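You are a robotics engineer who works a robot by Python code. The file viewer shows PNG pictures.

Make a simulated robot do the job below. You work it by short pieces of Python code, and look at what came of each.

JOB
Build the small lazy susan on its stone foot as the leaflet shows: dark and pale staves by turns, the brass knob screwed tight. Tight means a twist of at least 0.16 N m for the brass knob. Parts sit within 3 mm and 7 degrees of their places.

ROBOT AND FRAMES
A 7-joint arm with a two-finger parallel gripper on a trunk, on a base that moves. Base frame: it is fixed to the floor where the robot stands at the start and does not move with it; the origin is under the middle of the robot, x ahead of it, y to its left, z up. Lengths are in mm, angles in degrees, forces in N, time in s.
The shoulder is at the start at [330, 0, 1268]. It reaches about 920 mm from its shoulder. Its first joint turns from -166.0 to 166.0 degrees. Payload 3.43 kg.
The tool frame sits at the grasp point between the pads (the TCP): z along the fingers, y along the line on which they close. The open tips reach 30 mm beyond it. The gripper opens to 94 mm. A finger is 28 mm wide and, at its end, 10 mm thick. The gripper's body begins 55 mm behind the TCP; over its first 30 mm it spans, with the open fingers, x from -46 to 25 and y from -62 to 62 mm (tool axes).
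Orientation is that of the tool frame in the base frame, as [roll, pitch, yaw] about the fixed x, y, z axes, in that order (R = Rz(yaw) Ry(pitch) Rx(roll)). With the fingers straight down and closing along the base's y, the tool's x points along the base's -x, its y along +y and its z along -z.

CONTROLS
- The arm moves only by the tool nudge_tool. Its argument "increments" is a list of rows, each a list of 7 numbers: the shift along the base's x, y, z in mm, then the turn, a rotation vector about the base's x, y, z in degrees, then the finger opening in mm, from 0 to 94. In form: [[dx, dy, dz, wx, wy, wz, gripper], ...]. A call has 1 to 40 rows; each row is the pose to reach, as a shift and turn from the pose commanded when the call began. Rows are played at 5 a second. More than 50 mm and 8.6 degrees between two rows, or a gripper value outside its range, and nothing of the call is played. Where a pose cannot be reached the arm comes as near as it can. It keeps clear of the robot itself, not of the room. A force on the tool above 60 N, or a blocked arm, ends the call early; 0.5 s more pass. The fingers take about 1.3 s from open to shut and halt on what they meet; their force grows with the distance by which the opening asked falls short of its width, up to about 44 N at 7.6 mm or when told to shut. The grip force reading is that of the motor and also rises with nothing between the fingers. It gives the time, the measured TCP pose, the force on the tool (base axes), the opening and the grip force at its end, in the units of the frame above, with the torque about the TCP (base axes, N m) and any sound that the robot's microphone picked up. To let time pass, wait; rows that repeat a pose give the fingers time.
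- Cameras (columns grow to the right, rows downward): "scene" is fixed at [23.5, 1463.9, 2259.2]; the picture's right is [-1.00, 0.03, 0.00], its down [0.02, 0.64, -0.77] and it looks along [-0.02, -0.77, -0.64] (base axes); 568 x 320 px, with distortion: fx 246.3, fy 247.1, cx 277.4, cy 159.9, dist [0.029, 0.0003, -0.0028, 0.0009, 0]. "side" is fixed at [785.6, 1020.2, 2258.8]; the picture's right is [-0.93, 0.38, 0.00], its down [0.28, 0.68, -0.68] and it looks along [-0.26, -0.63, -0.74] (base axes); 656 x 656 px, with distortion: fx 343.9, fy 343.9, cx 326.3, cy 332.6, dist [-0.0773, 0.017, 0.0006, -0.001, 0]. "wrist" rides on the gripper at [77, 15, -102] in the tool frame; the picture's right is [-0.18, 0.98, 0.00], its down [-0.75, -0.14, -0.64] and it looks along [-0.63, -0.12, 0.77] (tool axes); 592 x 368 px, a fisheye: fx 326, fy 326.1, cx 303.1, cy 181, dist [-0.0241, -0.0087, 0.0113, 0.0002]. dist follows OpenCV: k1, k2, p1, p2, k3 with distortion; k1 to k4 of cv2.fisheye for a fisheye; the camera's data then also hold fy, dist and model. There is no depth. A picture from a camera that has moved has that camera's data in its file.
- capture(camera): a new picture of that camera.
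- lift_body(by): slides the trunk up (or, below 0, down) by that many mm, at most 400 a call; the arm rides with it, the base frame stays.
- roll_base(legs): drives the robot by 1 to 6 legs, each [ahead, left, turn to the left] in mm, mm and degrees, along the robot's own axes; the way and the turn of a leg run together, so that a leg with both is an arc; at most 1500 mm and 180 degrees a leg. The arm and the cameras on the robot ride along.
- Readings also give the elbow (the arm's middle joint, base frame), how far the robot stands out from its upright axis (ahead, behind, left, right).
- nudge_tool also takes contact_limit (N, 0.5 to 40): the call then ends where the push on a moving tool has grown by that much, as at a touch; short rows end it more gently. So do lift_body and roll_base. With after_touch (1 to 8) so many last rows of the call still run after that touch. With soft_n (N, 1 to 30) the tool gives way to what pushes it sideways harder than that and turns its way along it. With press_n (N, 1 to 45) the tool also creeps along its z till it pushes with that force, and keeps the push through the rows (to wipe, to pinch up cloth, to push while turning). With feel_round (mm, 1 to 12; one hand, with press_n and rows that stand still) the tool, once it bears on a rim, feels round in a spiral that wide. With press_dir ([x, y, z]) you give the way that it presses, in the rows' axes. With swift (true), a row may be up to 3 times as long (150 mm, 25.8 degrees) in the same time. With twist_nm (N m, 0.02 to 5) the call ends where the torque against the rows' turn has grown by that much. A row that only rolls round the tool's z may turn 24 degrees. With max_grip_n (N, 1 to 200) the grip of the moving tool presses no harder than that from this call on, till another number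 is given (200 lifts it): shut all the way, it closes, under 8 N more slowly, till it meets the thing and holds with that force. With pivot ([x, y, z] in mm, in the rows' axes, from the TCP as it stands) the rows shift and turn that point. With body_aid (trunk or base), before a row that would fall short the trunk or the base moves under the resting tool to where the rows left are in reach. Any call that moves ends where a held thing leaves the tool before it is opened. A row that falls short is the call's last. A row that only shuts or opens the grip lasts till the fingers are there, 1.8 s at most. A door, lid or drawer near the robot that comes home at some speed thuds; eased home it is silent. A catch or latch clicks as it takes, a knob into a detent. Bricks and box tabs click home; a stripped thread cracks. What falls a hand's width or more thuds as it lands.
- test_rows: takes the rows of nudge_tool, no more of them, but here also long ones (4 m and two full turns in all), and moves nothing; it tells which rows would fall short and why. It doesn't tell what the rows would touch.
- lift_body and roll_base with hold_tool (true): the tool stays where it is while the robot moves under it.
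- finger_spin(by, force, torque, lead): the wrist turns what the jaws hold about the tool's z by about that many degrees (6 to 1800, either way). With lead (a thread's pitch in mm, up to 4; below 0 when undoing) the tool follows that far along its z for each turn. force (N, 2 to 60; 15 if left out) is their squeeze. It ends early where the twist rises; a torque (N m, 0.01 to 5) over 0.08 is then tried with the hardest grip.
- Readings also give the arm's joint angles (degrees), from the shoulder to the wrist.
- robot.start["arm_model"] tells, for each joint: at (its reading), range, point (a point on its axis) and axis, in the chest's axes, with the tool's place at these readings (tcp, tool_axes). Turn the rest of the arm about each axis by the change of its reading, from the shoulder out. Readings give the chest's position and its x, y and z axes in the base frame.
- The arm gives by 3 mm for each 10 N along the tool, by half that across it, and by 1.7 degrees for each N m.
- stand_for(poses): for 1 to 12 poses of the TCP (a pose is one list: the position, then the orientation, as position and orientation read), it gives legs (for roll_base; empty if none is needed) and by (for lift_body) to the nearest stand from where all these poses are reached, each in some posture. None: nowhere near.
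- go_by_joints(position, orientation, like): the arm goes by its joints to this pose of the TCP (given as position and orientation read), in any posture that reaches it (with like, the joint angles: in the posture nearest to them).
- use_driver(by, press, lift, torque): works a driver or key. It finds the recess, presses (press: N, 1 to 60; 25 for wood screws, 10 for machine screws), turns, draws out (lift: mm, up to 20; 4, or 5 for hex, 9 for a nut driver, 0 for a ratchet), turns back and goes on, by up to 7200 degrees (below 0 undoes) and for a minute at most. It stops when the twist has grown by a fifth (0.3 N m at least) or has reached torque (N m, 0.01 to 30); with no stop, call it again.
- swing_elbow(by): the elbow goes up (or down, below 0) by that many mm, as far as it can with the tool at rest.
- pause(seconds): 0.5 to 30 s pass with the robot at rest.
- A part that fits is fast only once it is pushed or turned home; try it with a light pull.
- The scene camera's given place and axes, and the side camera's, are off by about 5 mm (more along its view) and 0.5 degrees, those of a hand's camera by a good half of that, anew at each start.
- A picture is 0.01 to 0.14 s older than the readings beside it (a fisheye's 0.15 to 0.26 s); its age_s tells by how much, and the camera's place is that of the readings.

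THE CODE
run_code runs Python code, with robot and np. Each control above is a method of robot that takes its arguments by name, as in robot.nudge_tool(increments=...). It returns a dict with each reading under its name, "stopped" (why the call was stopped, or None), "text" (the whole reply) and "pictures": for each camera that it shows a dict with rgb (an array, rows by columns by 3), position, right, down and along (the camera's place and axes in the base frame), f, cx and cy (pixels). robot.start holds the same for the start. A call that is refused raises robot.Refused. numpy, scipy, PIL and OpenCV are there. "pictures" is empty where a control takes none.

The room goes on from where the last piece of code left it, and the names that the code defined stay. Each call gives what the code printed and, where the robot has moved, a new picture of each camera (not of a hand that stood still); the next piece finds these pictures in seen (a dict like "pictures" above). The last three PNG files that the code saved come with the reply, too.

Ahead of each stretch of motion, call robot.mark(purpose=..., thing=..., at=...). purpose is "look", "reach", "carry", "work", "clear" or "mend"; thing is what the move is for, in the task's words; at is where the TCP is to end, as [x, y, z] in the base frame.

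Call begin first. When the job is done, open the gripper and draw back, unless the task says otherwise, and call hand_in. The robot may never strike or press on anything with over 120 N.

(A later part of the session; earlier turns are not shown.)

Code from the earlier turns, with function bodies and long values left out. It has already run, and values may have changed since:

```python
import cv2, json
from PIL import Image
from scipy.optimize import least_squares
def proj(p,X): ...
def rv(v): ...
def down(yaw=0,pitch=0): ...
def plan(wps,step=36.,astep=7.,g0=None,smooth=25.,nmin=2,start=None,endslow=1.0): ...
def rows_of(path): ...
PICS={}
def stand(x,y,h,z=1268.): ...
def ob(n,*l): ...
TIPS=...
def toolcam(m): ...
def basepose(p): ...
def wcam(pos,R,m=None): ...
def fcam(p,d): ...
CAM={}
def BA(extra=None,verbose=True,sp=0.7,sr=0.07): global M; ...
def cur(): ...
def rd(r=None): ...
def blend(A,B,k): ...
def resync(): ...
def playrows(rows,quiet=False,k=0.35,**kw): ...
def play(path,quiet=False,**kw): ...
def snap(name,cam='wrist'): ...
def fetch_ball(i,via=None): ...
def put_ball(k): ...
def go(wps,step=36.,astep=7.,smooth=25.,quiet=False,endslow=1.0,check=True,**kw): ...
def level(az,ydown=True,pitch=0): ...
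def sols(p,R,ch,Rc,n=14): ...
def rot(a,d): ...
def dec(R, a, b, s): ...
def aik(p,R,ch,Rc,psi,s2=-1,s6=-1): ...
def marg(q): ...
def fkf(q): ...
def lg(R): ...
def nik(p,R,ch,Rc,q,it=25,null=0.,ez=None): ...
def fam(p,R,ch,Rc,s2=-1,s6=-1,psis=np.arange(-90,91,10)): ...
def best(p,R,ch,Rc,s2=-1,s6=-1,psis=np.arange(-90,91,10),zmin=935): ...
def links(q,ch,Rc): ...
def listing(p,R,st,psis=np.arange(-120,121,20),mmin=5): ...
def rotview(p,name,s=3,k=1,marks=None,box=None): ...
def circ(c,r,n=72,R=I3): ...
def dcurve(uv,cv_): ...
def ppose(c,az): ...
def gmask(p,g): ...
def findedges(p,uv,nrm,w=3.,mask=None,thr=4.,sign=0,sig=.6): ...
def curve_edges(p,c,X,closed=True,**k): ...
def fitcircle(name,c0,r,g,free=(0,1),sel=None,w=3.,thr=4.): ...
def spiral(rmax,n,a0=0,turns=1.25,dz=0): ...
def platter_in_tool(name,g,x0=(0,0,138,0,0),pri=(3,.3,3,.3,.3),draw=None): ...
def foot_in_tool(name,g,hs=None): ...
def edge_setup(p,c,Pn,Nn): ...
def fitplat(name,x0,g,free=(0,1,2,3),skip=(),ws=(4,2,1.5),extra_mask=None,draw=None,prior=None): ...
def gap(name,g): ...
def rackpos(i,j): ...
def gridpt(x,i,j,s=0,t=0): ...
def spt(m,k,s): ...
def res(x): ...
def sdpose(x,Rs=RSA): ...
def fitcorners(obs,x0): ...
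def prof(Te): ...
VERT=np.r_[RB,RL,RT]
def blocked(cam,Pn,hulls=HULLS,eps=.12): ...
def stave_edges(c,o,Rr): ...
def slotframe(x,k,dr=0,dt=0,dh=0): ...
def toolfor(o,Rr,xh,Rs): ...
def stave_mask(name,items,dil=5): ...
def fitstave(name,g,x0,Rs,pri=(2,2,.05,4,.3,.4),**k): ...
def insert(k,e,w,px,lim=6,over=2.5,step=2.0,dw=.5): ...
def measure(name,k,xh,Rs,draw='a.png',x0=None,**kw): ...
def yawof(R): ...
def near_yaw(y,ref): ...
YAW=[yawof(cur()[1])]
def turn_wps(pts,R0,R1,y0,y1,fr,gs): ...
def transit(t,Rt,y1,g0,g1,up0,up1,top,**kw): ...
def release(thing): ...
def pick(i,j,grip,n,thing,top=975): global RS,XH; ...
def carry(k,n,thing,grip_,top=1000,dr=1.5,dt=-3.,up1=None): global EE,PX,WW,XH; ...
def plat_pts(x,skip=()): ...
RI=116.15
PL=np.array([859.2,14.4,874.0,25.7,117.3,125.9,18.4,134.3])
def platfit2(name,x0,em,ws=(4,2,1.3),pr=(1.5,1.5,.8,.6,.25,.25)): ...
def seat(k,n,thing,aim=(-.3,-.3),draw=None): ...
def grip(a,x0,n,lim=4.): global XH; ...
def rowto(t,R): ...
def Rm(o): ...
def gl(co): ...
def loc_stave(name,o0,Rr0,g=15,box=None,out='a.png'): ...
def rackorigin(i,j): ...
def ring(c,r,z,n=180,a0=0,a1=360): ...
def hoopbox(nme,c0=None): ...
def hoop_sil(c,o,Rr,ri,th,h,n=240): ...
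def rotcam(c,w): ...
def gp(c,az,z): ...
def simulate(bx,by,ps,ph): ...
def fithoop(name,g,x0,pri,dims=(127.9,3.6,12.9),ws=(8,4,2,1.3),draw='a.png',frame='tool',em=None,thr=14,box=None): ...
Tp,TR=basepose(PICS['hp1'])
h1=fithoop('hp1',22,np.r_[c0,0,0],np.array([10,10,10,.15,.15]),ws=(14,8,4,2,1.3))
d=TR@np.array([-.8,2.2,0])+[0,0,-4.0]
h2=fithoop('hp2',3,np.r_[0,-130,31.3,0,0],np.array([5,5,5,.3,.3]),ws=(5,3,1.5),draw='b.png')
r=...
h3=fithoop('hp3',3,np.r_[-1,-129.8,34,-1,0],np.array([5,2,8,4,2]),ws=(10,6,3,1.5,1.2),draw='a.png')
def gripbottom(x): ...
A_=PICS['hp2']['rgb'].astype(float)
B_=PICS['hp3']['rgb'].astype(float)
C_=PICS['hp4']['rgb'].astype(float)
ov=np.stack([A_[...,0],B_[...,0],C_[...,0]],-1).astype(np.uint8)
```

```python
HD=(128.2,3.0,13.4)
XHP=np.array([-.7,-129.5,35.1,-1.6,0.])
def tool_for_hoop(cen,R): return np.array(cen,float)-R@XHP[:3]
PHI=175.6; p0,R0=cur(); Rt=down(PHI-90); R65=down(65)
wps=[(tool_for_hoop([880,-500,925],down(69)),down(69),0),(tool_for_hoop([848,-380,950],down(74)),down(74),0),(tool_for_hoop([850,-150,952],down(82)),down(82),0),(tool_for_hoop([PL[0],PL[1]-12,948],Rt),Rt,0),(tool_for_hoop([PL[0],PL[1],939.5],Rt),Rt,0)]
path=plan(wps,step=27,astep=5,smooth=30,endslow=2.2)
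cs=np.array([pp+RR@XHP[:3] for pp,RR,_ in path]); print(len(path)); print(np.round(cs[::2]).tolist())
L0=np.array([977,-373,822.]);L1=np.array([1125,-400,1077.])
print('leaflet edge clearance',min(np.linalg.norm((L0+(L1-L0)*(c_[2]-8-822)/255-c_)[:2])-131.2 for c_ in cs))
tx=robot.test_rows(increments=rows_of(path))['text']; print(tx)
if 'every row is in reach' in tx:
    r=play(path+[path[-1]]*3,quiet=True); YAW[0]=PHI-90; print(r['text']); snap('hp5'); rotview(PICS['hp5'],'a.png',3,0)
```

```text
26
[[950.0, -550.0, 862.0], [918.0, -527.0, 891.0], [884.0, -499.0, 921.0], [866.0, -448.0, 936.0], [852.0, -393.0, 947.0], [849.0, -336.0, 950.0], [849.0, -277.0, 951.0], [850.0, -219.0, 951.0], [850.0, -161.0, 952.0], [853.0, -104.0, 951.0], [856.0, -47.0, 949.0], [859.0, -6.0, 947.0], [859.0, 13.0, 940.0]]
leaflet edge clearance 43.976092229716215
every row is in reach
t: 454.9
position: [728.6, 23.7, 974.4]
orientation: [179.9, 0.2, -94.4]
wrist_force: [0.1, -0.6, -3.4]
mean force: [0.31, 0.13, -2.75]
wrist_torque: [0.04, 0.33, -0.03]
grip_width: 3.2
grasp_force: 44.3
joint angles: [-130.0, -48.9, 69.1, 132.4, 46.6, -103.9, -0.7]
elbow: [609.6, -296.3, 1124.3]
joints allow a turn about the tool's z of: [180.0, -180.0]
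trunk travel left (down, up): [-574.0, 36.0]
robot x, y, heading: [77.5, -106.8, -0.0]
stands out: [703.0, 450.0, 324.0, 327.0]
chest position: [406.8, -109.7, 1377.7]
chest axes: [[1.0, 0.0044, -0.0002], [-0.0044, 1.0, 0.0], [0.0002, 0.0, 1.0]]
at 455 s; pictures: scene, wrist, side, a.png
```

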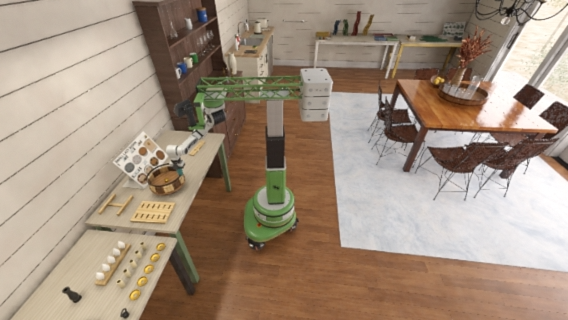

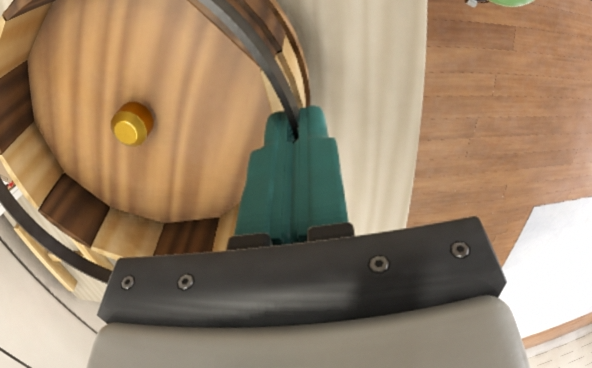

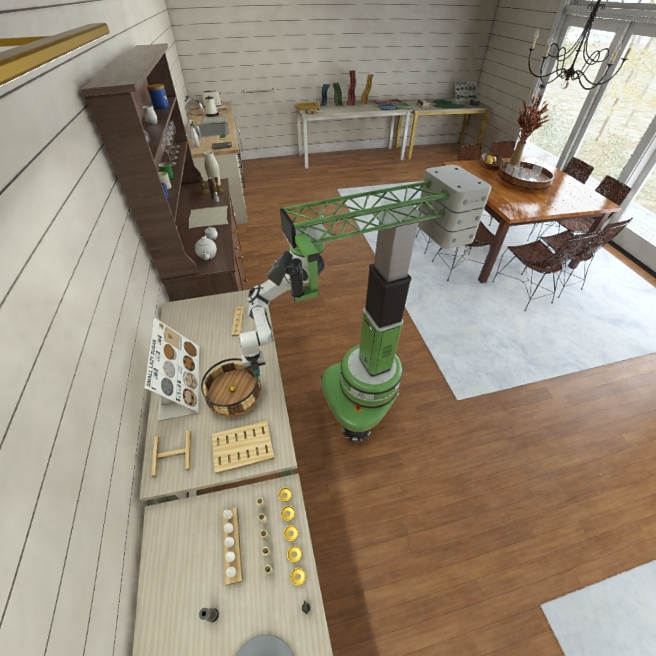

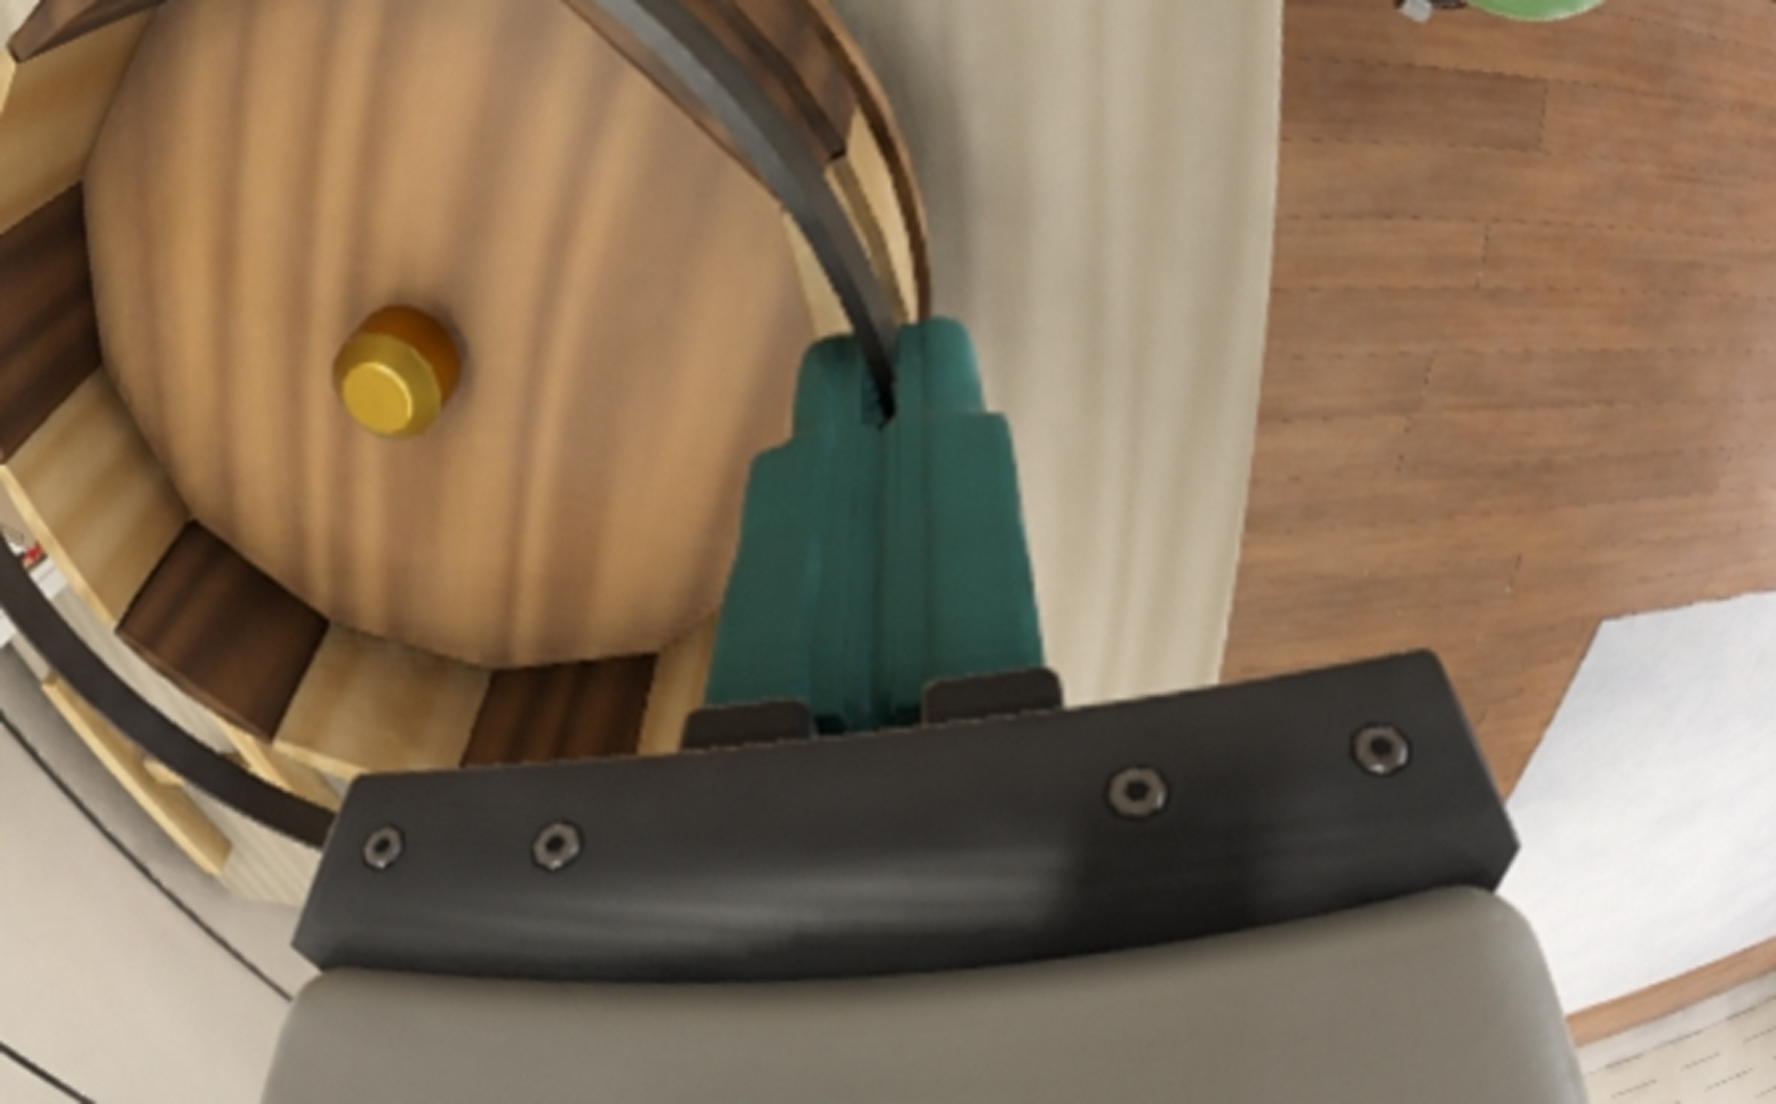

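```python
def seg(a,b,n):
    a=np.array(a,float); b=np.array(b,float); t=np.linspace(.12,.88,n)[:,None]; return a+(b-a)*t,np.tile((b-a)/np.linalg.norm(b-a),(n,1))
def ring_model():
    Ps=[];Ts=[];Ws=[];Ks=[]
    for k in range(12):
        Rk=rv([0,0,30*k])
        for (a,b,n,sg,kind) in [((RI,-30,0),(RI,30,0),10,.6,0),((RI,-30,51.1),(RI,30,51.1),10,1.0,1),((RI,31.1,0),(RI,31.1,51),10,.9,2)]:
            P_,T_=seg(a,b,n); Ps.append(P_@Rk.T); Ts.append(T_@Rk.T); Ws+= [sg]*n; Ks+=[kind]*n
    for r_,z_,n,sg,kind in [(134.3,0,180,.5,3),(15.9,15.4,40,.9,4),(9.95,21.1,30,.9,4),(131.2,37.7,120,1.,5)]:
        a=np.linspace(0,2*np.pi,n,endpoint=False); Ps.append(np.c_[r_*np.cos(a),r_*np.sin(a),np.full(n,z_)]); Ts.append(np.c_[-np.sin(a),np.cos(a),0*a]); Ws+=[sg]*n; Ks+=[kind]*n
    return np.concatenate(Ps),np.concatenate(Ts),np.array(Ws),np.array(Ks)
RMP,RMT,RMW,RMK=ring_model()
def ringpose(x): return np.array(x[:3],float),rv([x[4],x[5],0])@rv([0,0,x[3]])
def hoop_mask(c,o,Rr,dil=5):
    m=np.zeros((368,592),np.uint8); a=np.radians(np.arange(0,361,3.)); er=np.c_[np.cos(a),np.sin(a),0*a]
    X=np.stack([o+(er*r_+[0,0,z_])@Rr.T for r_ in(HD[0],HD[0]+HD[1]) for z_ in(0,HD[2])],1)
    for i in range(len(a)-1):
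        Q=X[i:i+2].reshape(-1,3); v=Q-c['position']
        if (v@np.array(c['along'])/np.linalg.norm(v,axis=1)).min()<.2: continue
        cv2.fillConvexPoly(m,cv2.convexHull(proj(c,Q).astype(np.float32)).round().astype(np.int32),1)
    return cv2.dilate(m,np.ones((dil,dil),np.uint8))>0
def fitring(name,g,x0,em=None,ws=(6,3,1.5),pr=(4,4,3,1.5,.5,.5),skip=()):
    p=PICS[name]; c=CAM[name]; mk=gmask(p,g)|(em if em is not None else False); x=np.array(x0,float); x0=x.copy()
    for w in ws:
        o,Rr=ringpose(x); cl=Rr.T@(c['position']-o); vis=~np.isin(RMK,skip)
        for k in range(12):
            Rk=rv([0,0,30*k]); ok_=Rk@[RI,0,0]; vis&=~blocked(Rk.T@(cl-ok_),(RMP-ok_)@Rk)
        v=RMP-cl; vis&=((v@Rr.T)@np.array(c['along'])/np.linalg.norm(v,axis=1)>.3)
        rad=np.c_[RMP[:,:2],np.zeros(len(RMP))]; facing=((cl-RMP)*rad).sum(1)/np.linalg.norm(rad,axis=1)
        vis&=~((RMK==2)&(facing>-10))&~((RMK==3)&(facing>5))
        X=o+RMP[vis]@Rr.T; uv=proj(c,X); tg=proj(c,X+.3*RMT[vis]@Rr.T)-uv; n=np.c_[tg[:,1],-tg[:,0]]; n/=np.linalg.norm(n,axis=1)[:,None]
        ob,ok=findedges(p,uv,n,w=w,mask=mk,thr=6); Pn=RMP[vis][ok]; sg=RMW[vis][ok]
        def rs(x):
            o,Rr=ringpose(x); return np.r_[((proj(c,o+Pn@Rr.T)-ob[ok])*n[ok]).sum(1)/sg,(x-x0)/pr]
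        def ls(z):
            r=np.array([np.log1p(z),1/(1+z),-1/(1+z)**2]); r[:,-6:]=np.array([z[-6:],np.ones(6),np.zeros(6)]); return r
        s=least_squares(rs,x,loss=ls); x=s.x
    o,Rr=ringpose(x); uv=proj(c,o+RMP[vis]@Rr.T); ins=(uv[:,0]>0)&(uv[:,0]<591)&(uv[:,1]>0)&(uv[:,1]<367); uv=uv[ins]; uv=uv[~mk[uv[:,1].round().astype(int),uv[:,0].round().astype(int)]]
    return x,np.bincount(RMK[vis][ok],minlength=6).tolist(),round(float(np.median(abs(s.fun[:-6]))),2),uv,np.sqrt(np.diag(np.linalg.inv(s.jac.T@s.jac))).round(2).tolist()
def hoop_in_base(name,xh):
    Tp,TR=basepose(PICS[name]); return Tp+TR@xh[:3],TR@rv([xh[3],xh[4],0])@np.diag([1,-1,-1.])
def rel(oh,Rh,xr,pr=True):
    o,Rr=ringpose(xr); Rz=rv([xr[4],xr[5],0]); e=Rz.T@(oh-o); n=Rz.T@Rh[:,2]
    hs={az:round(float(e[2]-(n[0]*np.cos(np.radians(az))+n[1]*np.sin(np.radians(az)))*129.7),1) for az in range(0,360,45)}
    if pr: print('  centre off',np.round(e[:2],2).tolist(),'tilt',np.round(np.degrees(n[:2]),2).tolist(),'hoop bottom over platter by azimuth',hs)
    return e,n
A_=PICS['hp4']['rgb'].astype(float); C_=PICS['hp5']['rgb'].astype(float)
def hoopfit2(name,g,x0,**k):
    return fithoop(name,g,x0,np.array([2,.5,1.2,.6,.4]),dims=HD,ws=(2,1.3),draw=None,thr=8,**k)
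for nme in('hp3','hp4','hp5'):
    h=hoopfit2(nme,3,XHP); print(nme,np.round(h[0],2).tolist(),h[1:],np.round(gripbottom(h[0]),2).tolist())
oh,Rh=hoop_in_base('hp5',h[0]); em=hoop_mask(CAM['hp5'],oh,Rh)
g5=fitring('hp5',3,np.r_[PL[:4],0,0],em); print(np.round(g5[0],2).tolist(),g5[1:3],g5[4]); rel(oh,Rh,g5[0])
uv,_,fr,_=hoop_sil(CAM['hp5'],oh,Rh,*HD)
rotview(PICS['hp5'],'a.png',5,0,np.r_[g5[3],uv[fr]],(0,0,340,300))
```

```text
hp3 [-0.25, -128.95, 34.63, -1.93, 0.01] (166, 0.07) [-0.25, 0.67, 30.27]
hp4 [-0.24, -128.96, 34.62, -1.92, 0.02] (166, 0.07) [-0.24, 0.67, 30.27]
hp5 [-0.72, -129.27, 35.84, -1.84, -0.12] (132, 0.08) [-0.71, 0.37, 31.68]
[859.85, 15.46, 873.63, 25.55, -0.39, 0.13] ([56, 41, 61, 2, 68, 9], 0.46) [0.2, 0.14, 0.26, 0.11, 0.1, 0.11]
  centre off [-1.56, -1.56] tilt [1.7, -0.86] hoop bottom over platter by azimuth {0: 61.5, 45: 64.0, 90: 67.3, 135: 69.5, 180: 69.2, 225: 66.7, 270: 63.4, 315: 61.3}
at 455 s; pictures: a.png
```

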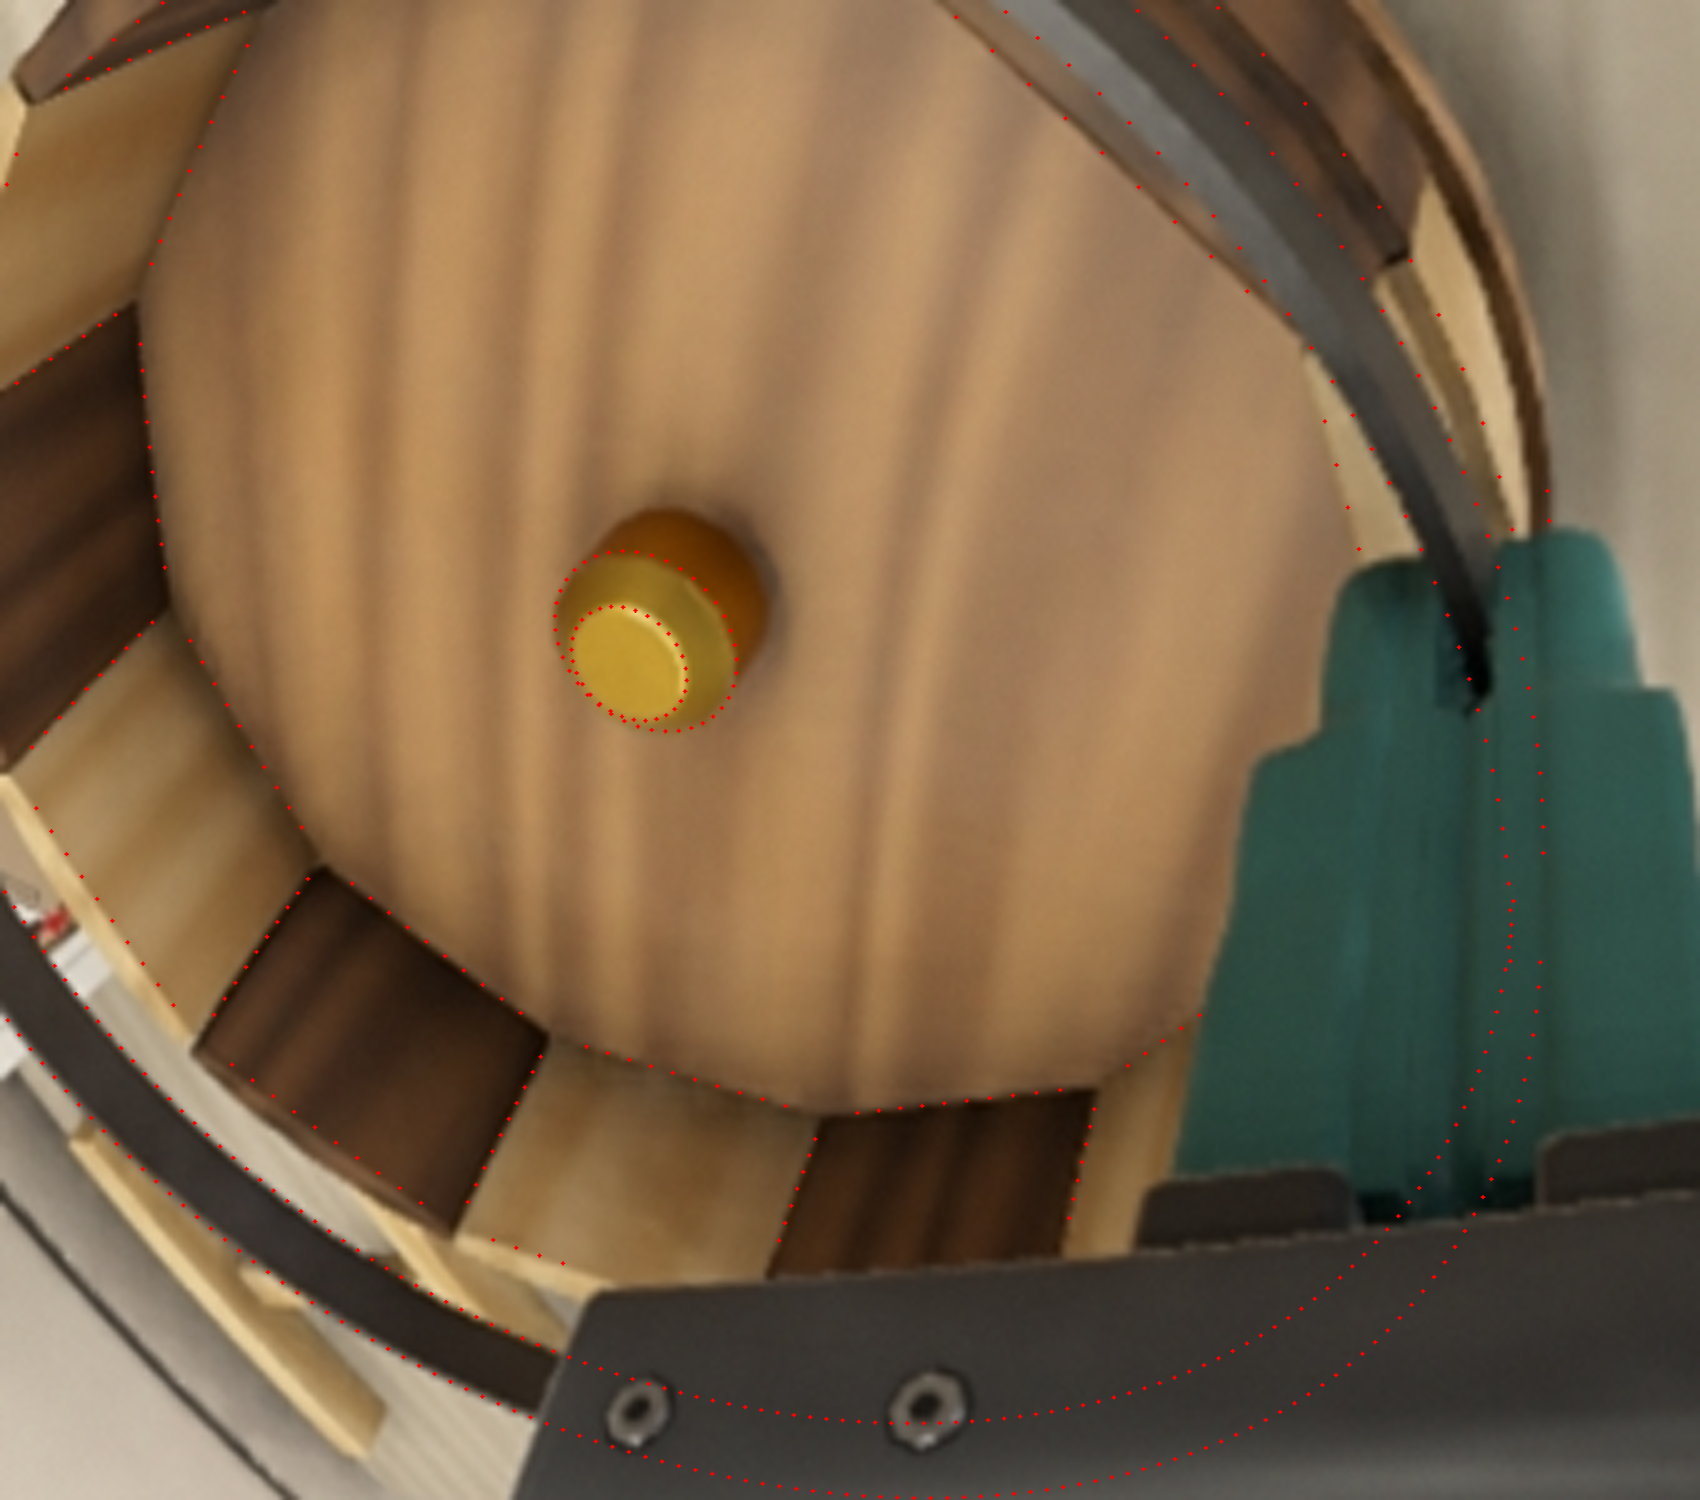

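```python
e_,n_v=rel(oh,Rh,g5[0]); Tp,TR=basepose(PICS['hp5'])
wv=np.array([-.72,-.65,0.]); arm_=oh-Tp
def rowfor(f,dz):
    w=wv*f; sh=-np.r_[e_[:2],0]*f-(rv(w)@arm_-arm_)*[1,1,0]
    return [sh[0],sh[1],-dz,*w,0]
rows=[rowfor(.5,1),rowfor(1,3)]+[rowfor(1,z) for z in np.arange(5.2,23.1,2.2)]
robot.mark(purpose='work',thing='hoop',at=(Tp+[1.5,1.5,-19.5]).tolist())
z0=cur()[0][2]
r=playrows(rows,quiet=True,contact_limit=5)
print(r['position'],r['orientation'],r['wrist_force'],r['wrist_torque'],r['stopped'],'went',z0-r['position'][2],r['grip_width'])
def look(name,g,xh,xr,draw='a.png',hp=(2,.5,1.2,.8,.5)):
    h=fithoop(name,g,xh,np.array(hp),dims=HD,ws=(4,2,1.3),draw=None,thr=8); oh,Rh=hoop_in_base(name,h[0]); em=hoop_mask(CAM[name],oh,Rh)
    gr=fitring(name,g,xr,em); print(name,'hoop',np.round(h[0],2).tolist(),h[1:],'ring',np.round(gr[0],2).tolist(),gr[1:3]); rel(oh,Rh,gr[0])
    uv,_,fr,_=hoop_sil(CAM[name],oh,Rh,*HD); rotview(PICS[name],draw,5,0,np.r_[gr[3],uv[fr]],(0,0,340,300)); return h[0],gr[0]
snap('hp6'); xh6,xr6=look('hp6',3,h[0],g5[0]); rotview(PICS['hp6'],'b.png',5,0,None,(0,0,340,300))
```

```text
centre off [-1.56, -1.56] tilt [1.7, -0.86] hoop bottom over platter by azimuth {0: 61.5, 45: 64.0, 90: 67.3, 135: 69.5, 180: 69.2, 225: 66.7, 270: 63.4, 315: 61.3}
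[731.4, 25.1, 955.8] [-179.5, -0.4, -94.5] [-0.1, 0.3, -1.1] [0.06, 0.33, -0.01] stopped in row 11: the force on the tool changed by as much as was asked; the commanded pose now lies on the row's line, as far along as the tool got went 18.730000000000018 3.2
hp6 hoop [-0.5, -129.0, 35.54, -2.13, -0.17] (61, 0.21) ring [860.92, 15.65, 872.96, 25.78, -0.08, 0.17] ([56, 15, 44, 0, 68, 8], 0.44)
  centre off [-0.81, -0.22] tilt [1.46, -0.07] hoop bottom over platter by azimuth {0: 45.2, 45: 46.3, 90: 48.7, 135: 51.0, 180: 51.8, 225: 50.7, 270: 48.4, 315: 46.1}
at 458 s; pictures: scene, wrist, side, a.png, b.png
```

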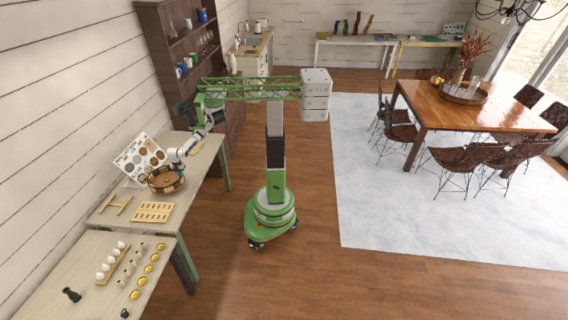

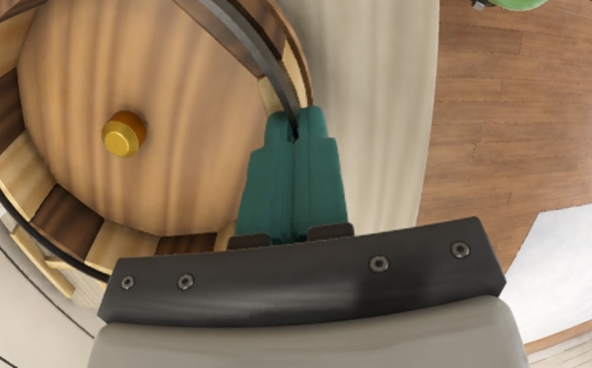

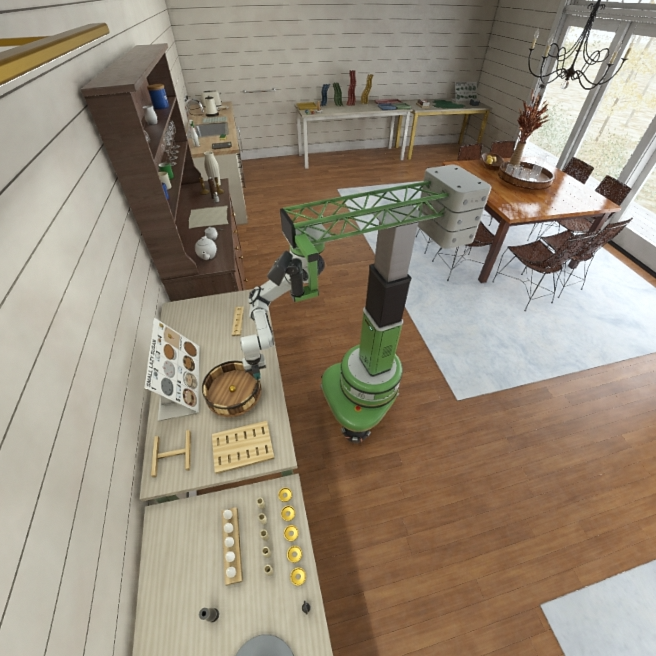

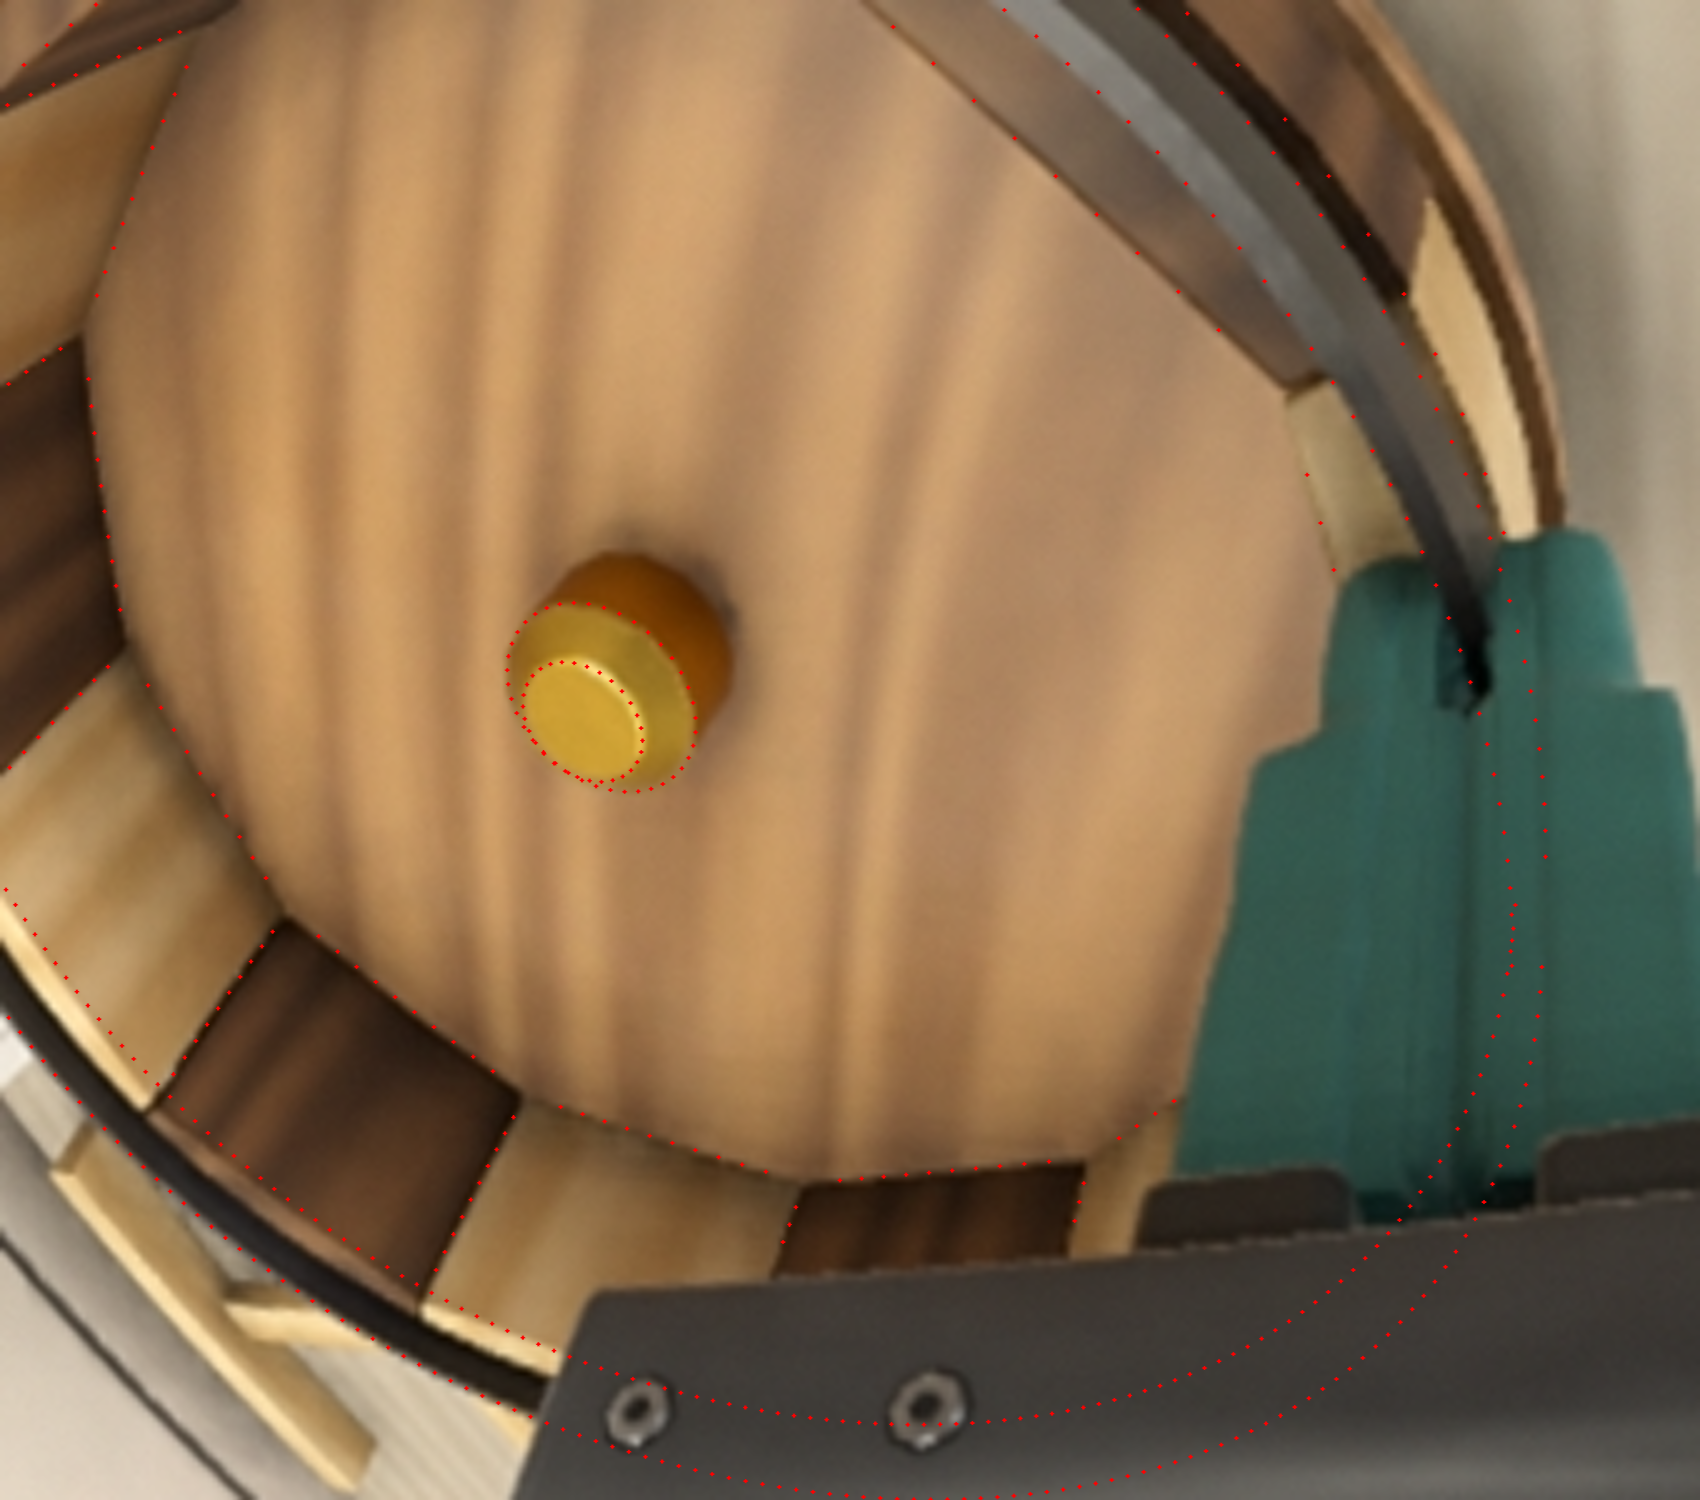

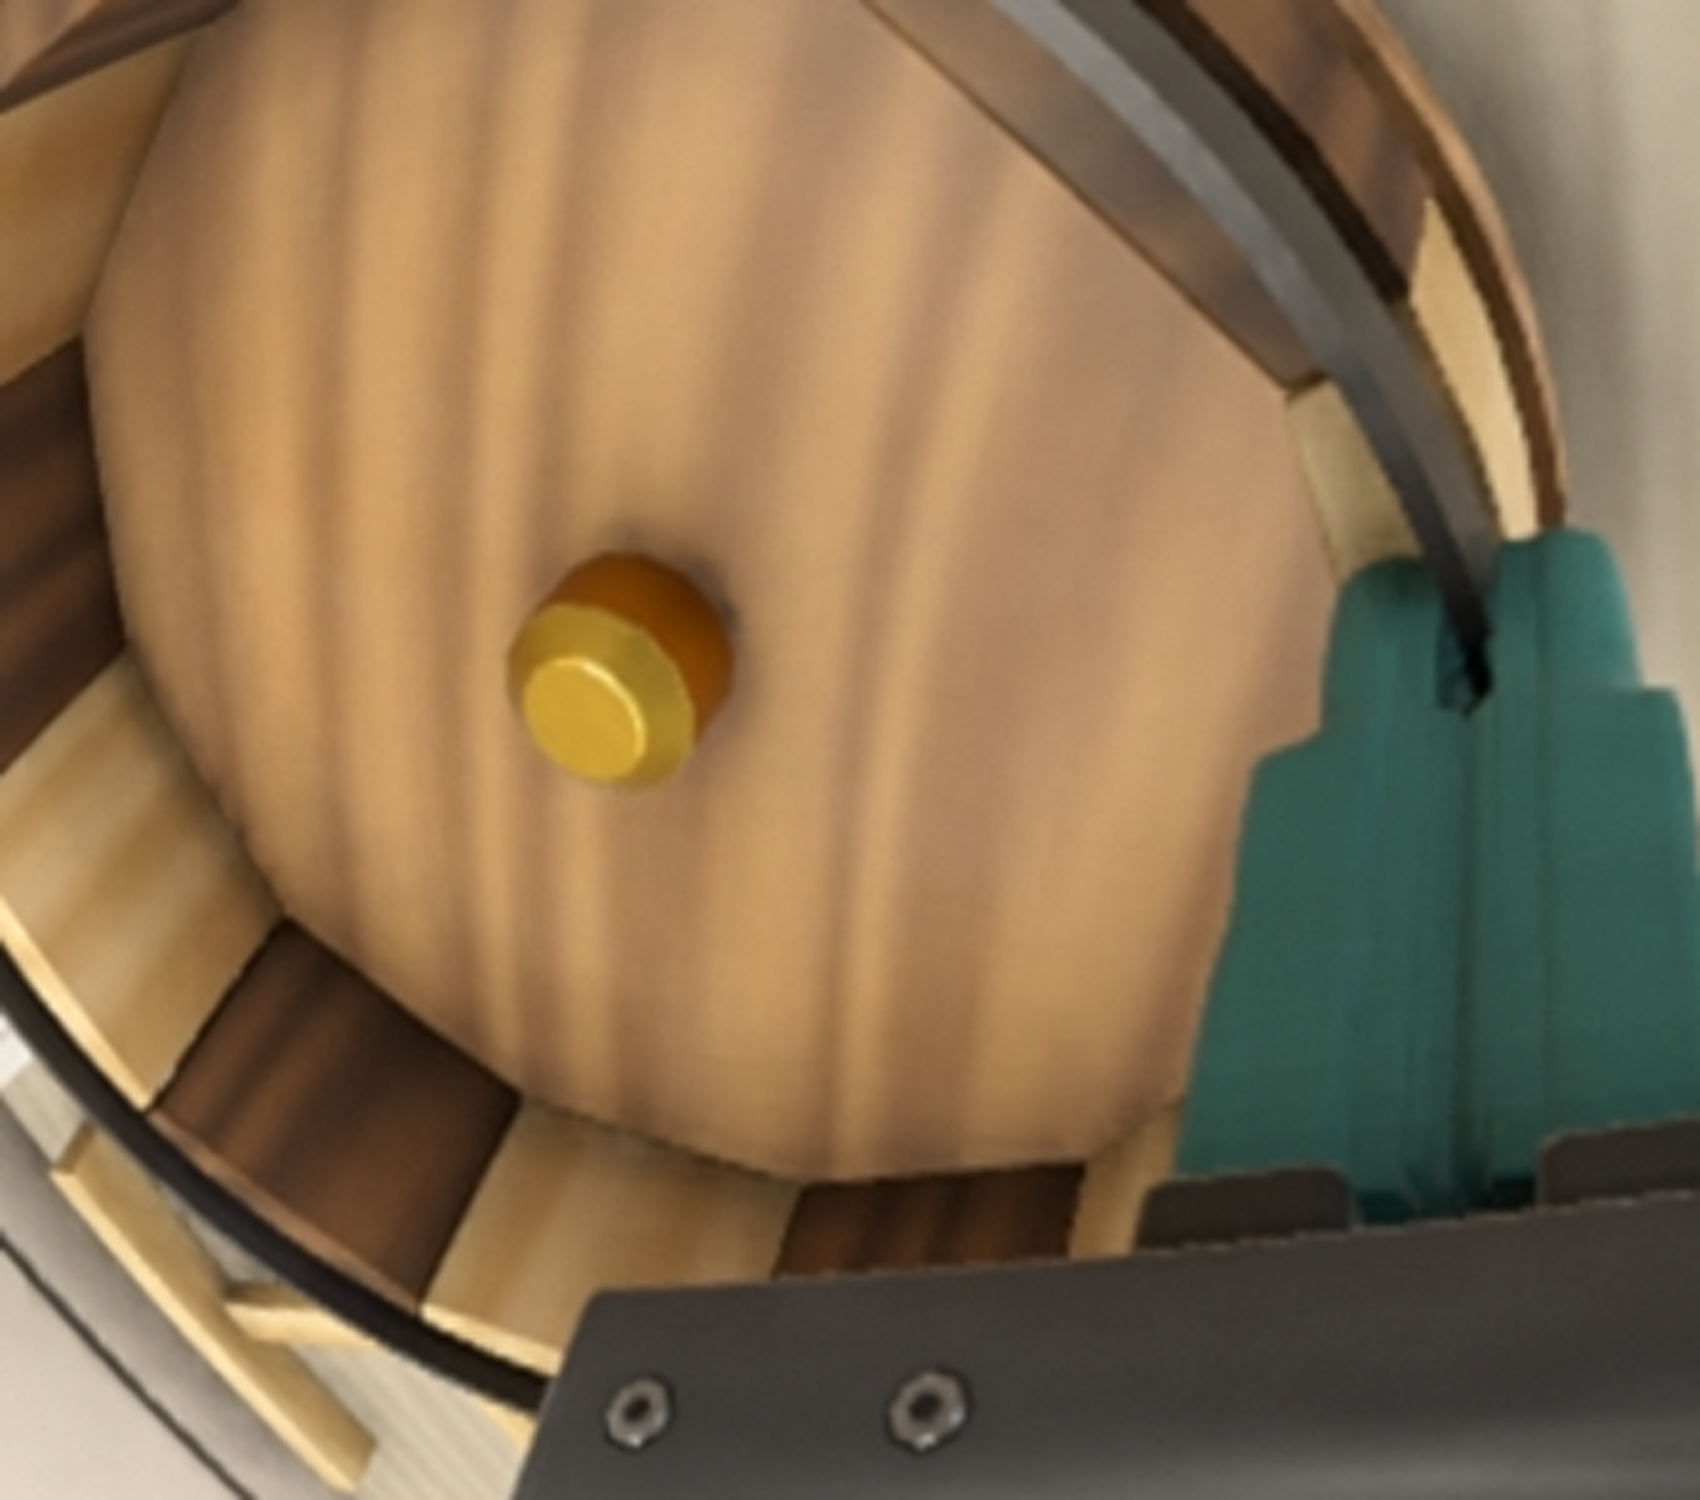

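```python
robot.mark(purpose='work',thing='hoop',at=cur()[0].tolist())
r=playrows([[0,0,0,0,0,0,11],[0,0,1.5,0,0,0,11],[0,0,3,0,0,0,11]],quiet=True); print(r['text'])
snap('hp7'); rotview(PICS['hp7'],'b.png',5,0,None,(0,0,340,300))
```

```text
t: 459.4
position: [731.7, 26.8, 957.9]
orientation: [-179.5, -0.4, -94.5]
wrist_force: [0.4, -0.1, 0.6]
wrist_torque: [0.0, 0.01, 0.01]
grip_width: 11.5
grasp_force: 0.1
joint angles: [-130.3, -48.3, 67.2, 130.2, 44.1, -102.4, -1.1]
elbow: [603.1, -289.2, 1121.0]
joints allow a turn about the tool's z of: [190.0, -180.0]
trunk travel left (down, up): [-574.0, 36.0]
robot x, y, heading: [77.5, -106.9, -0.0]
stands out: [704.0, 450.0, 324.0, 327.0]
chest position: [406.7, -109.7, 1377.8]
chest axes: [[1.0, 0.0044, -0.0002], [-0.0044, 1.0, 0.0], [0.0002, 0.0, 1.0]]
at 459 s; pictures: scene, wrist, side, b.png
```

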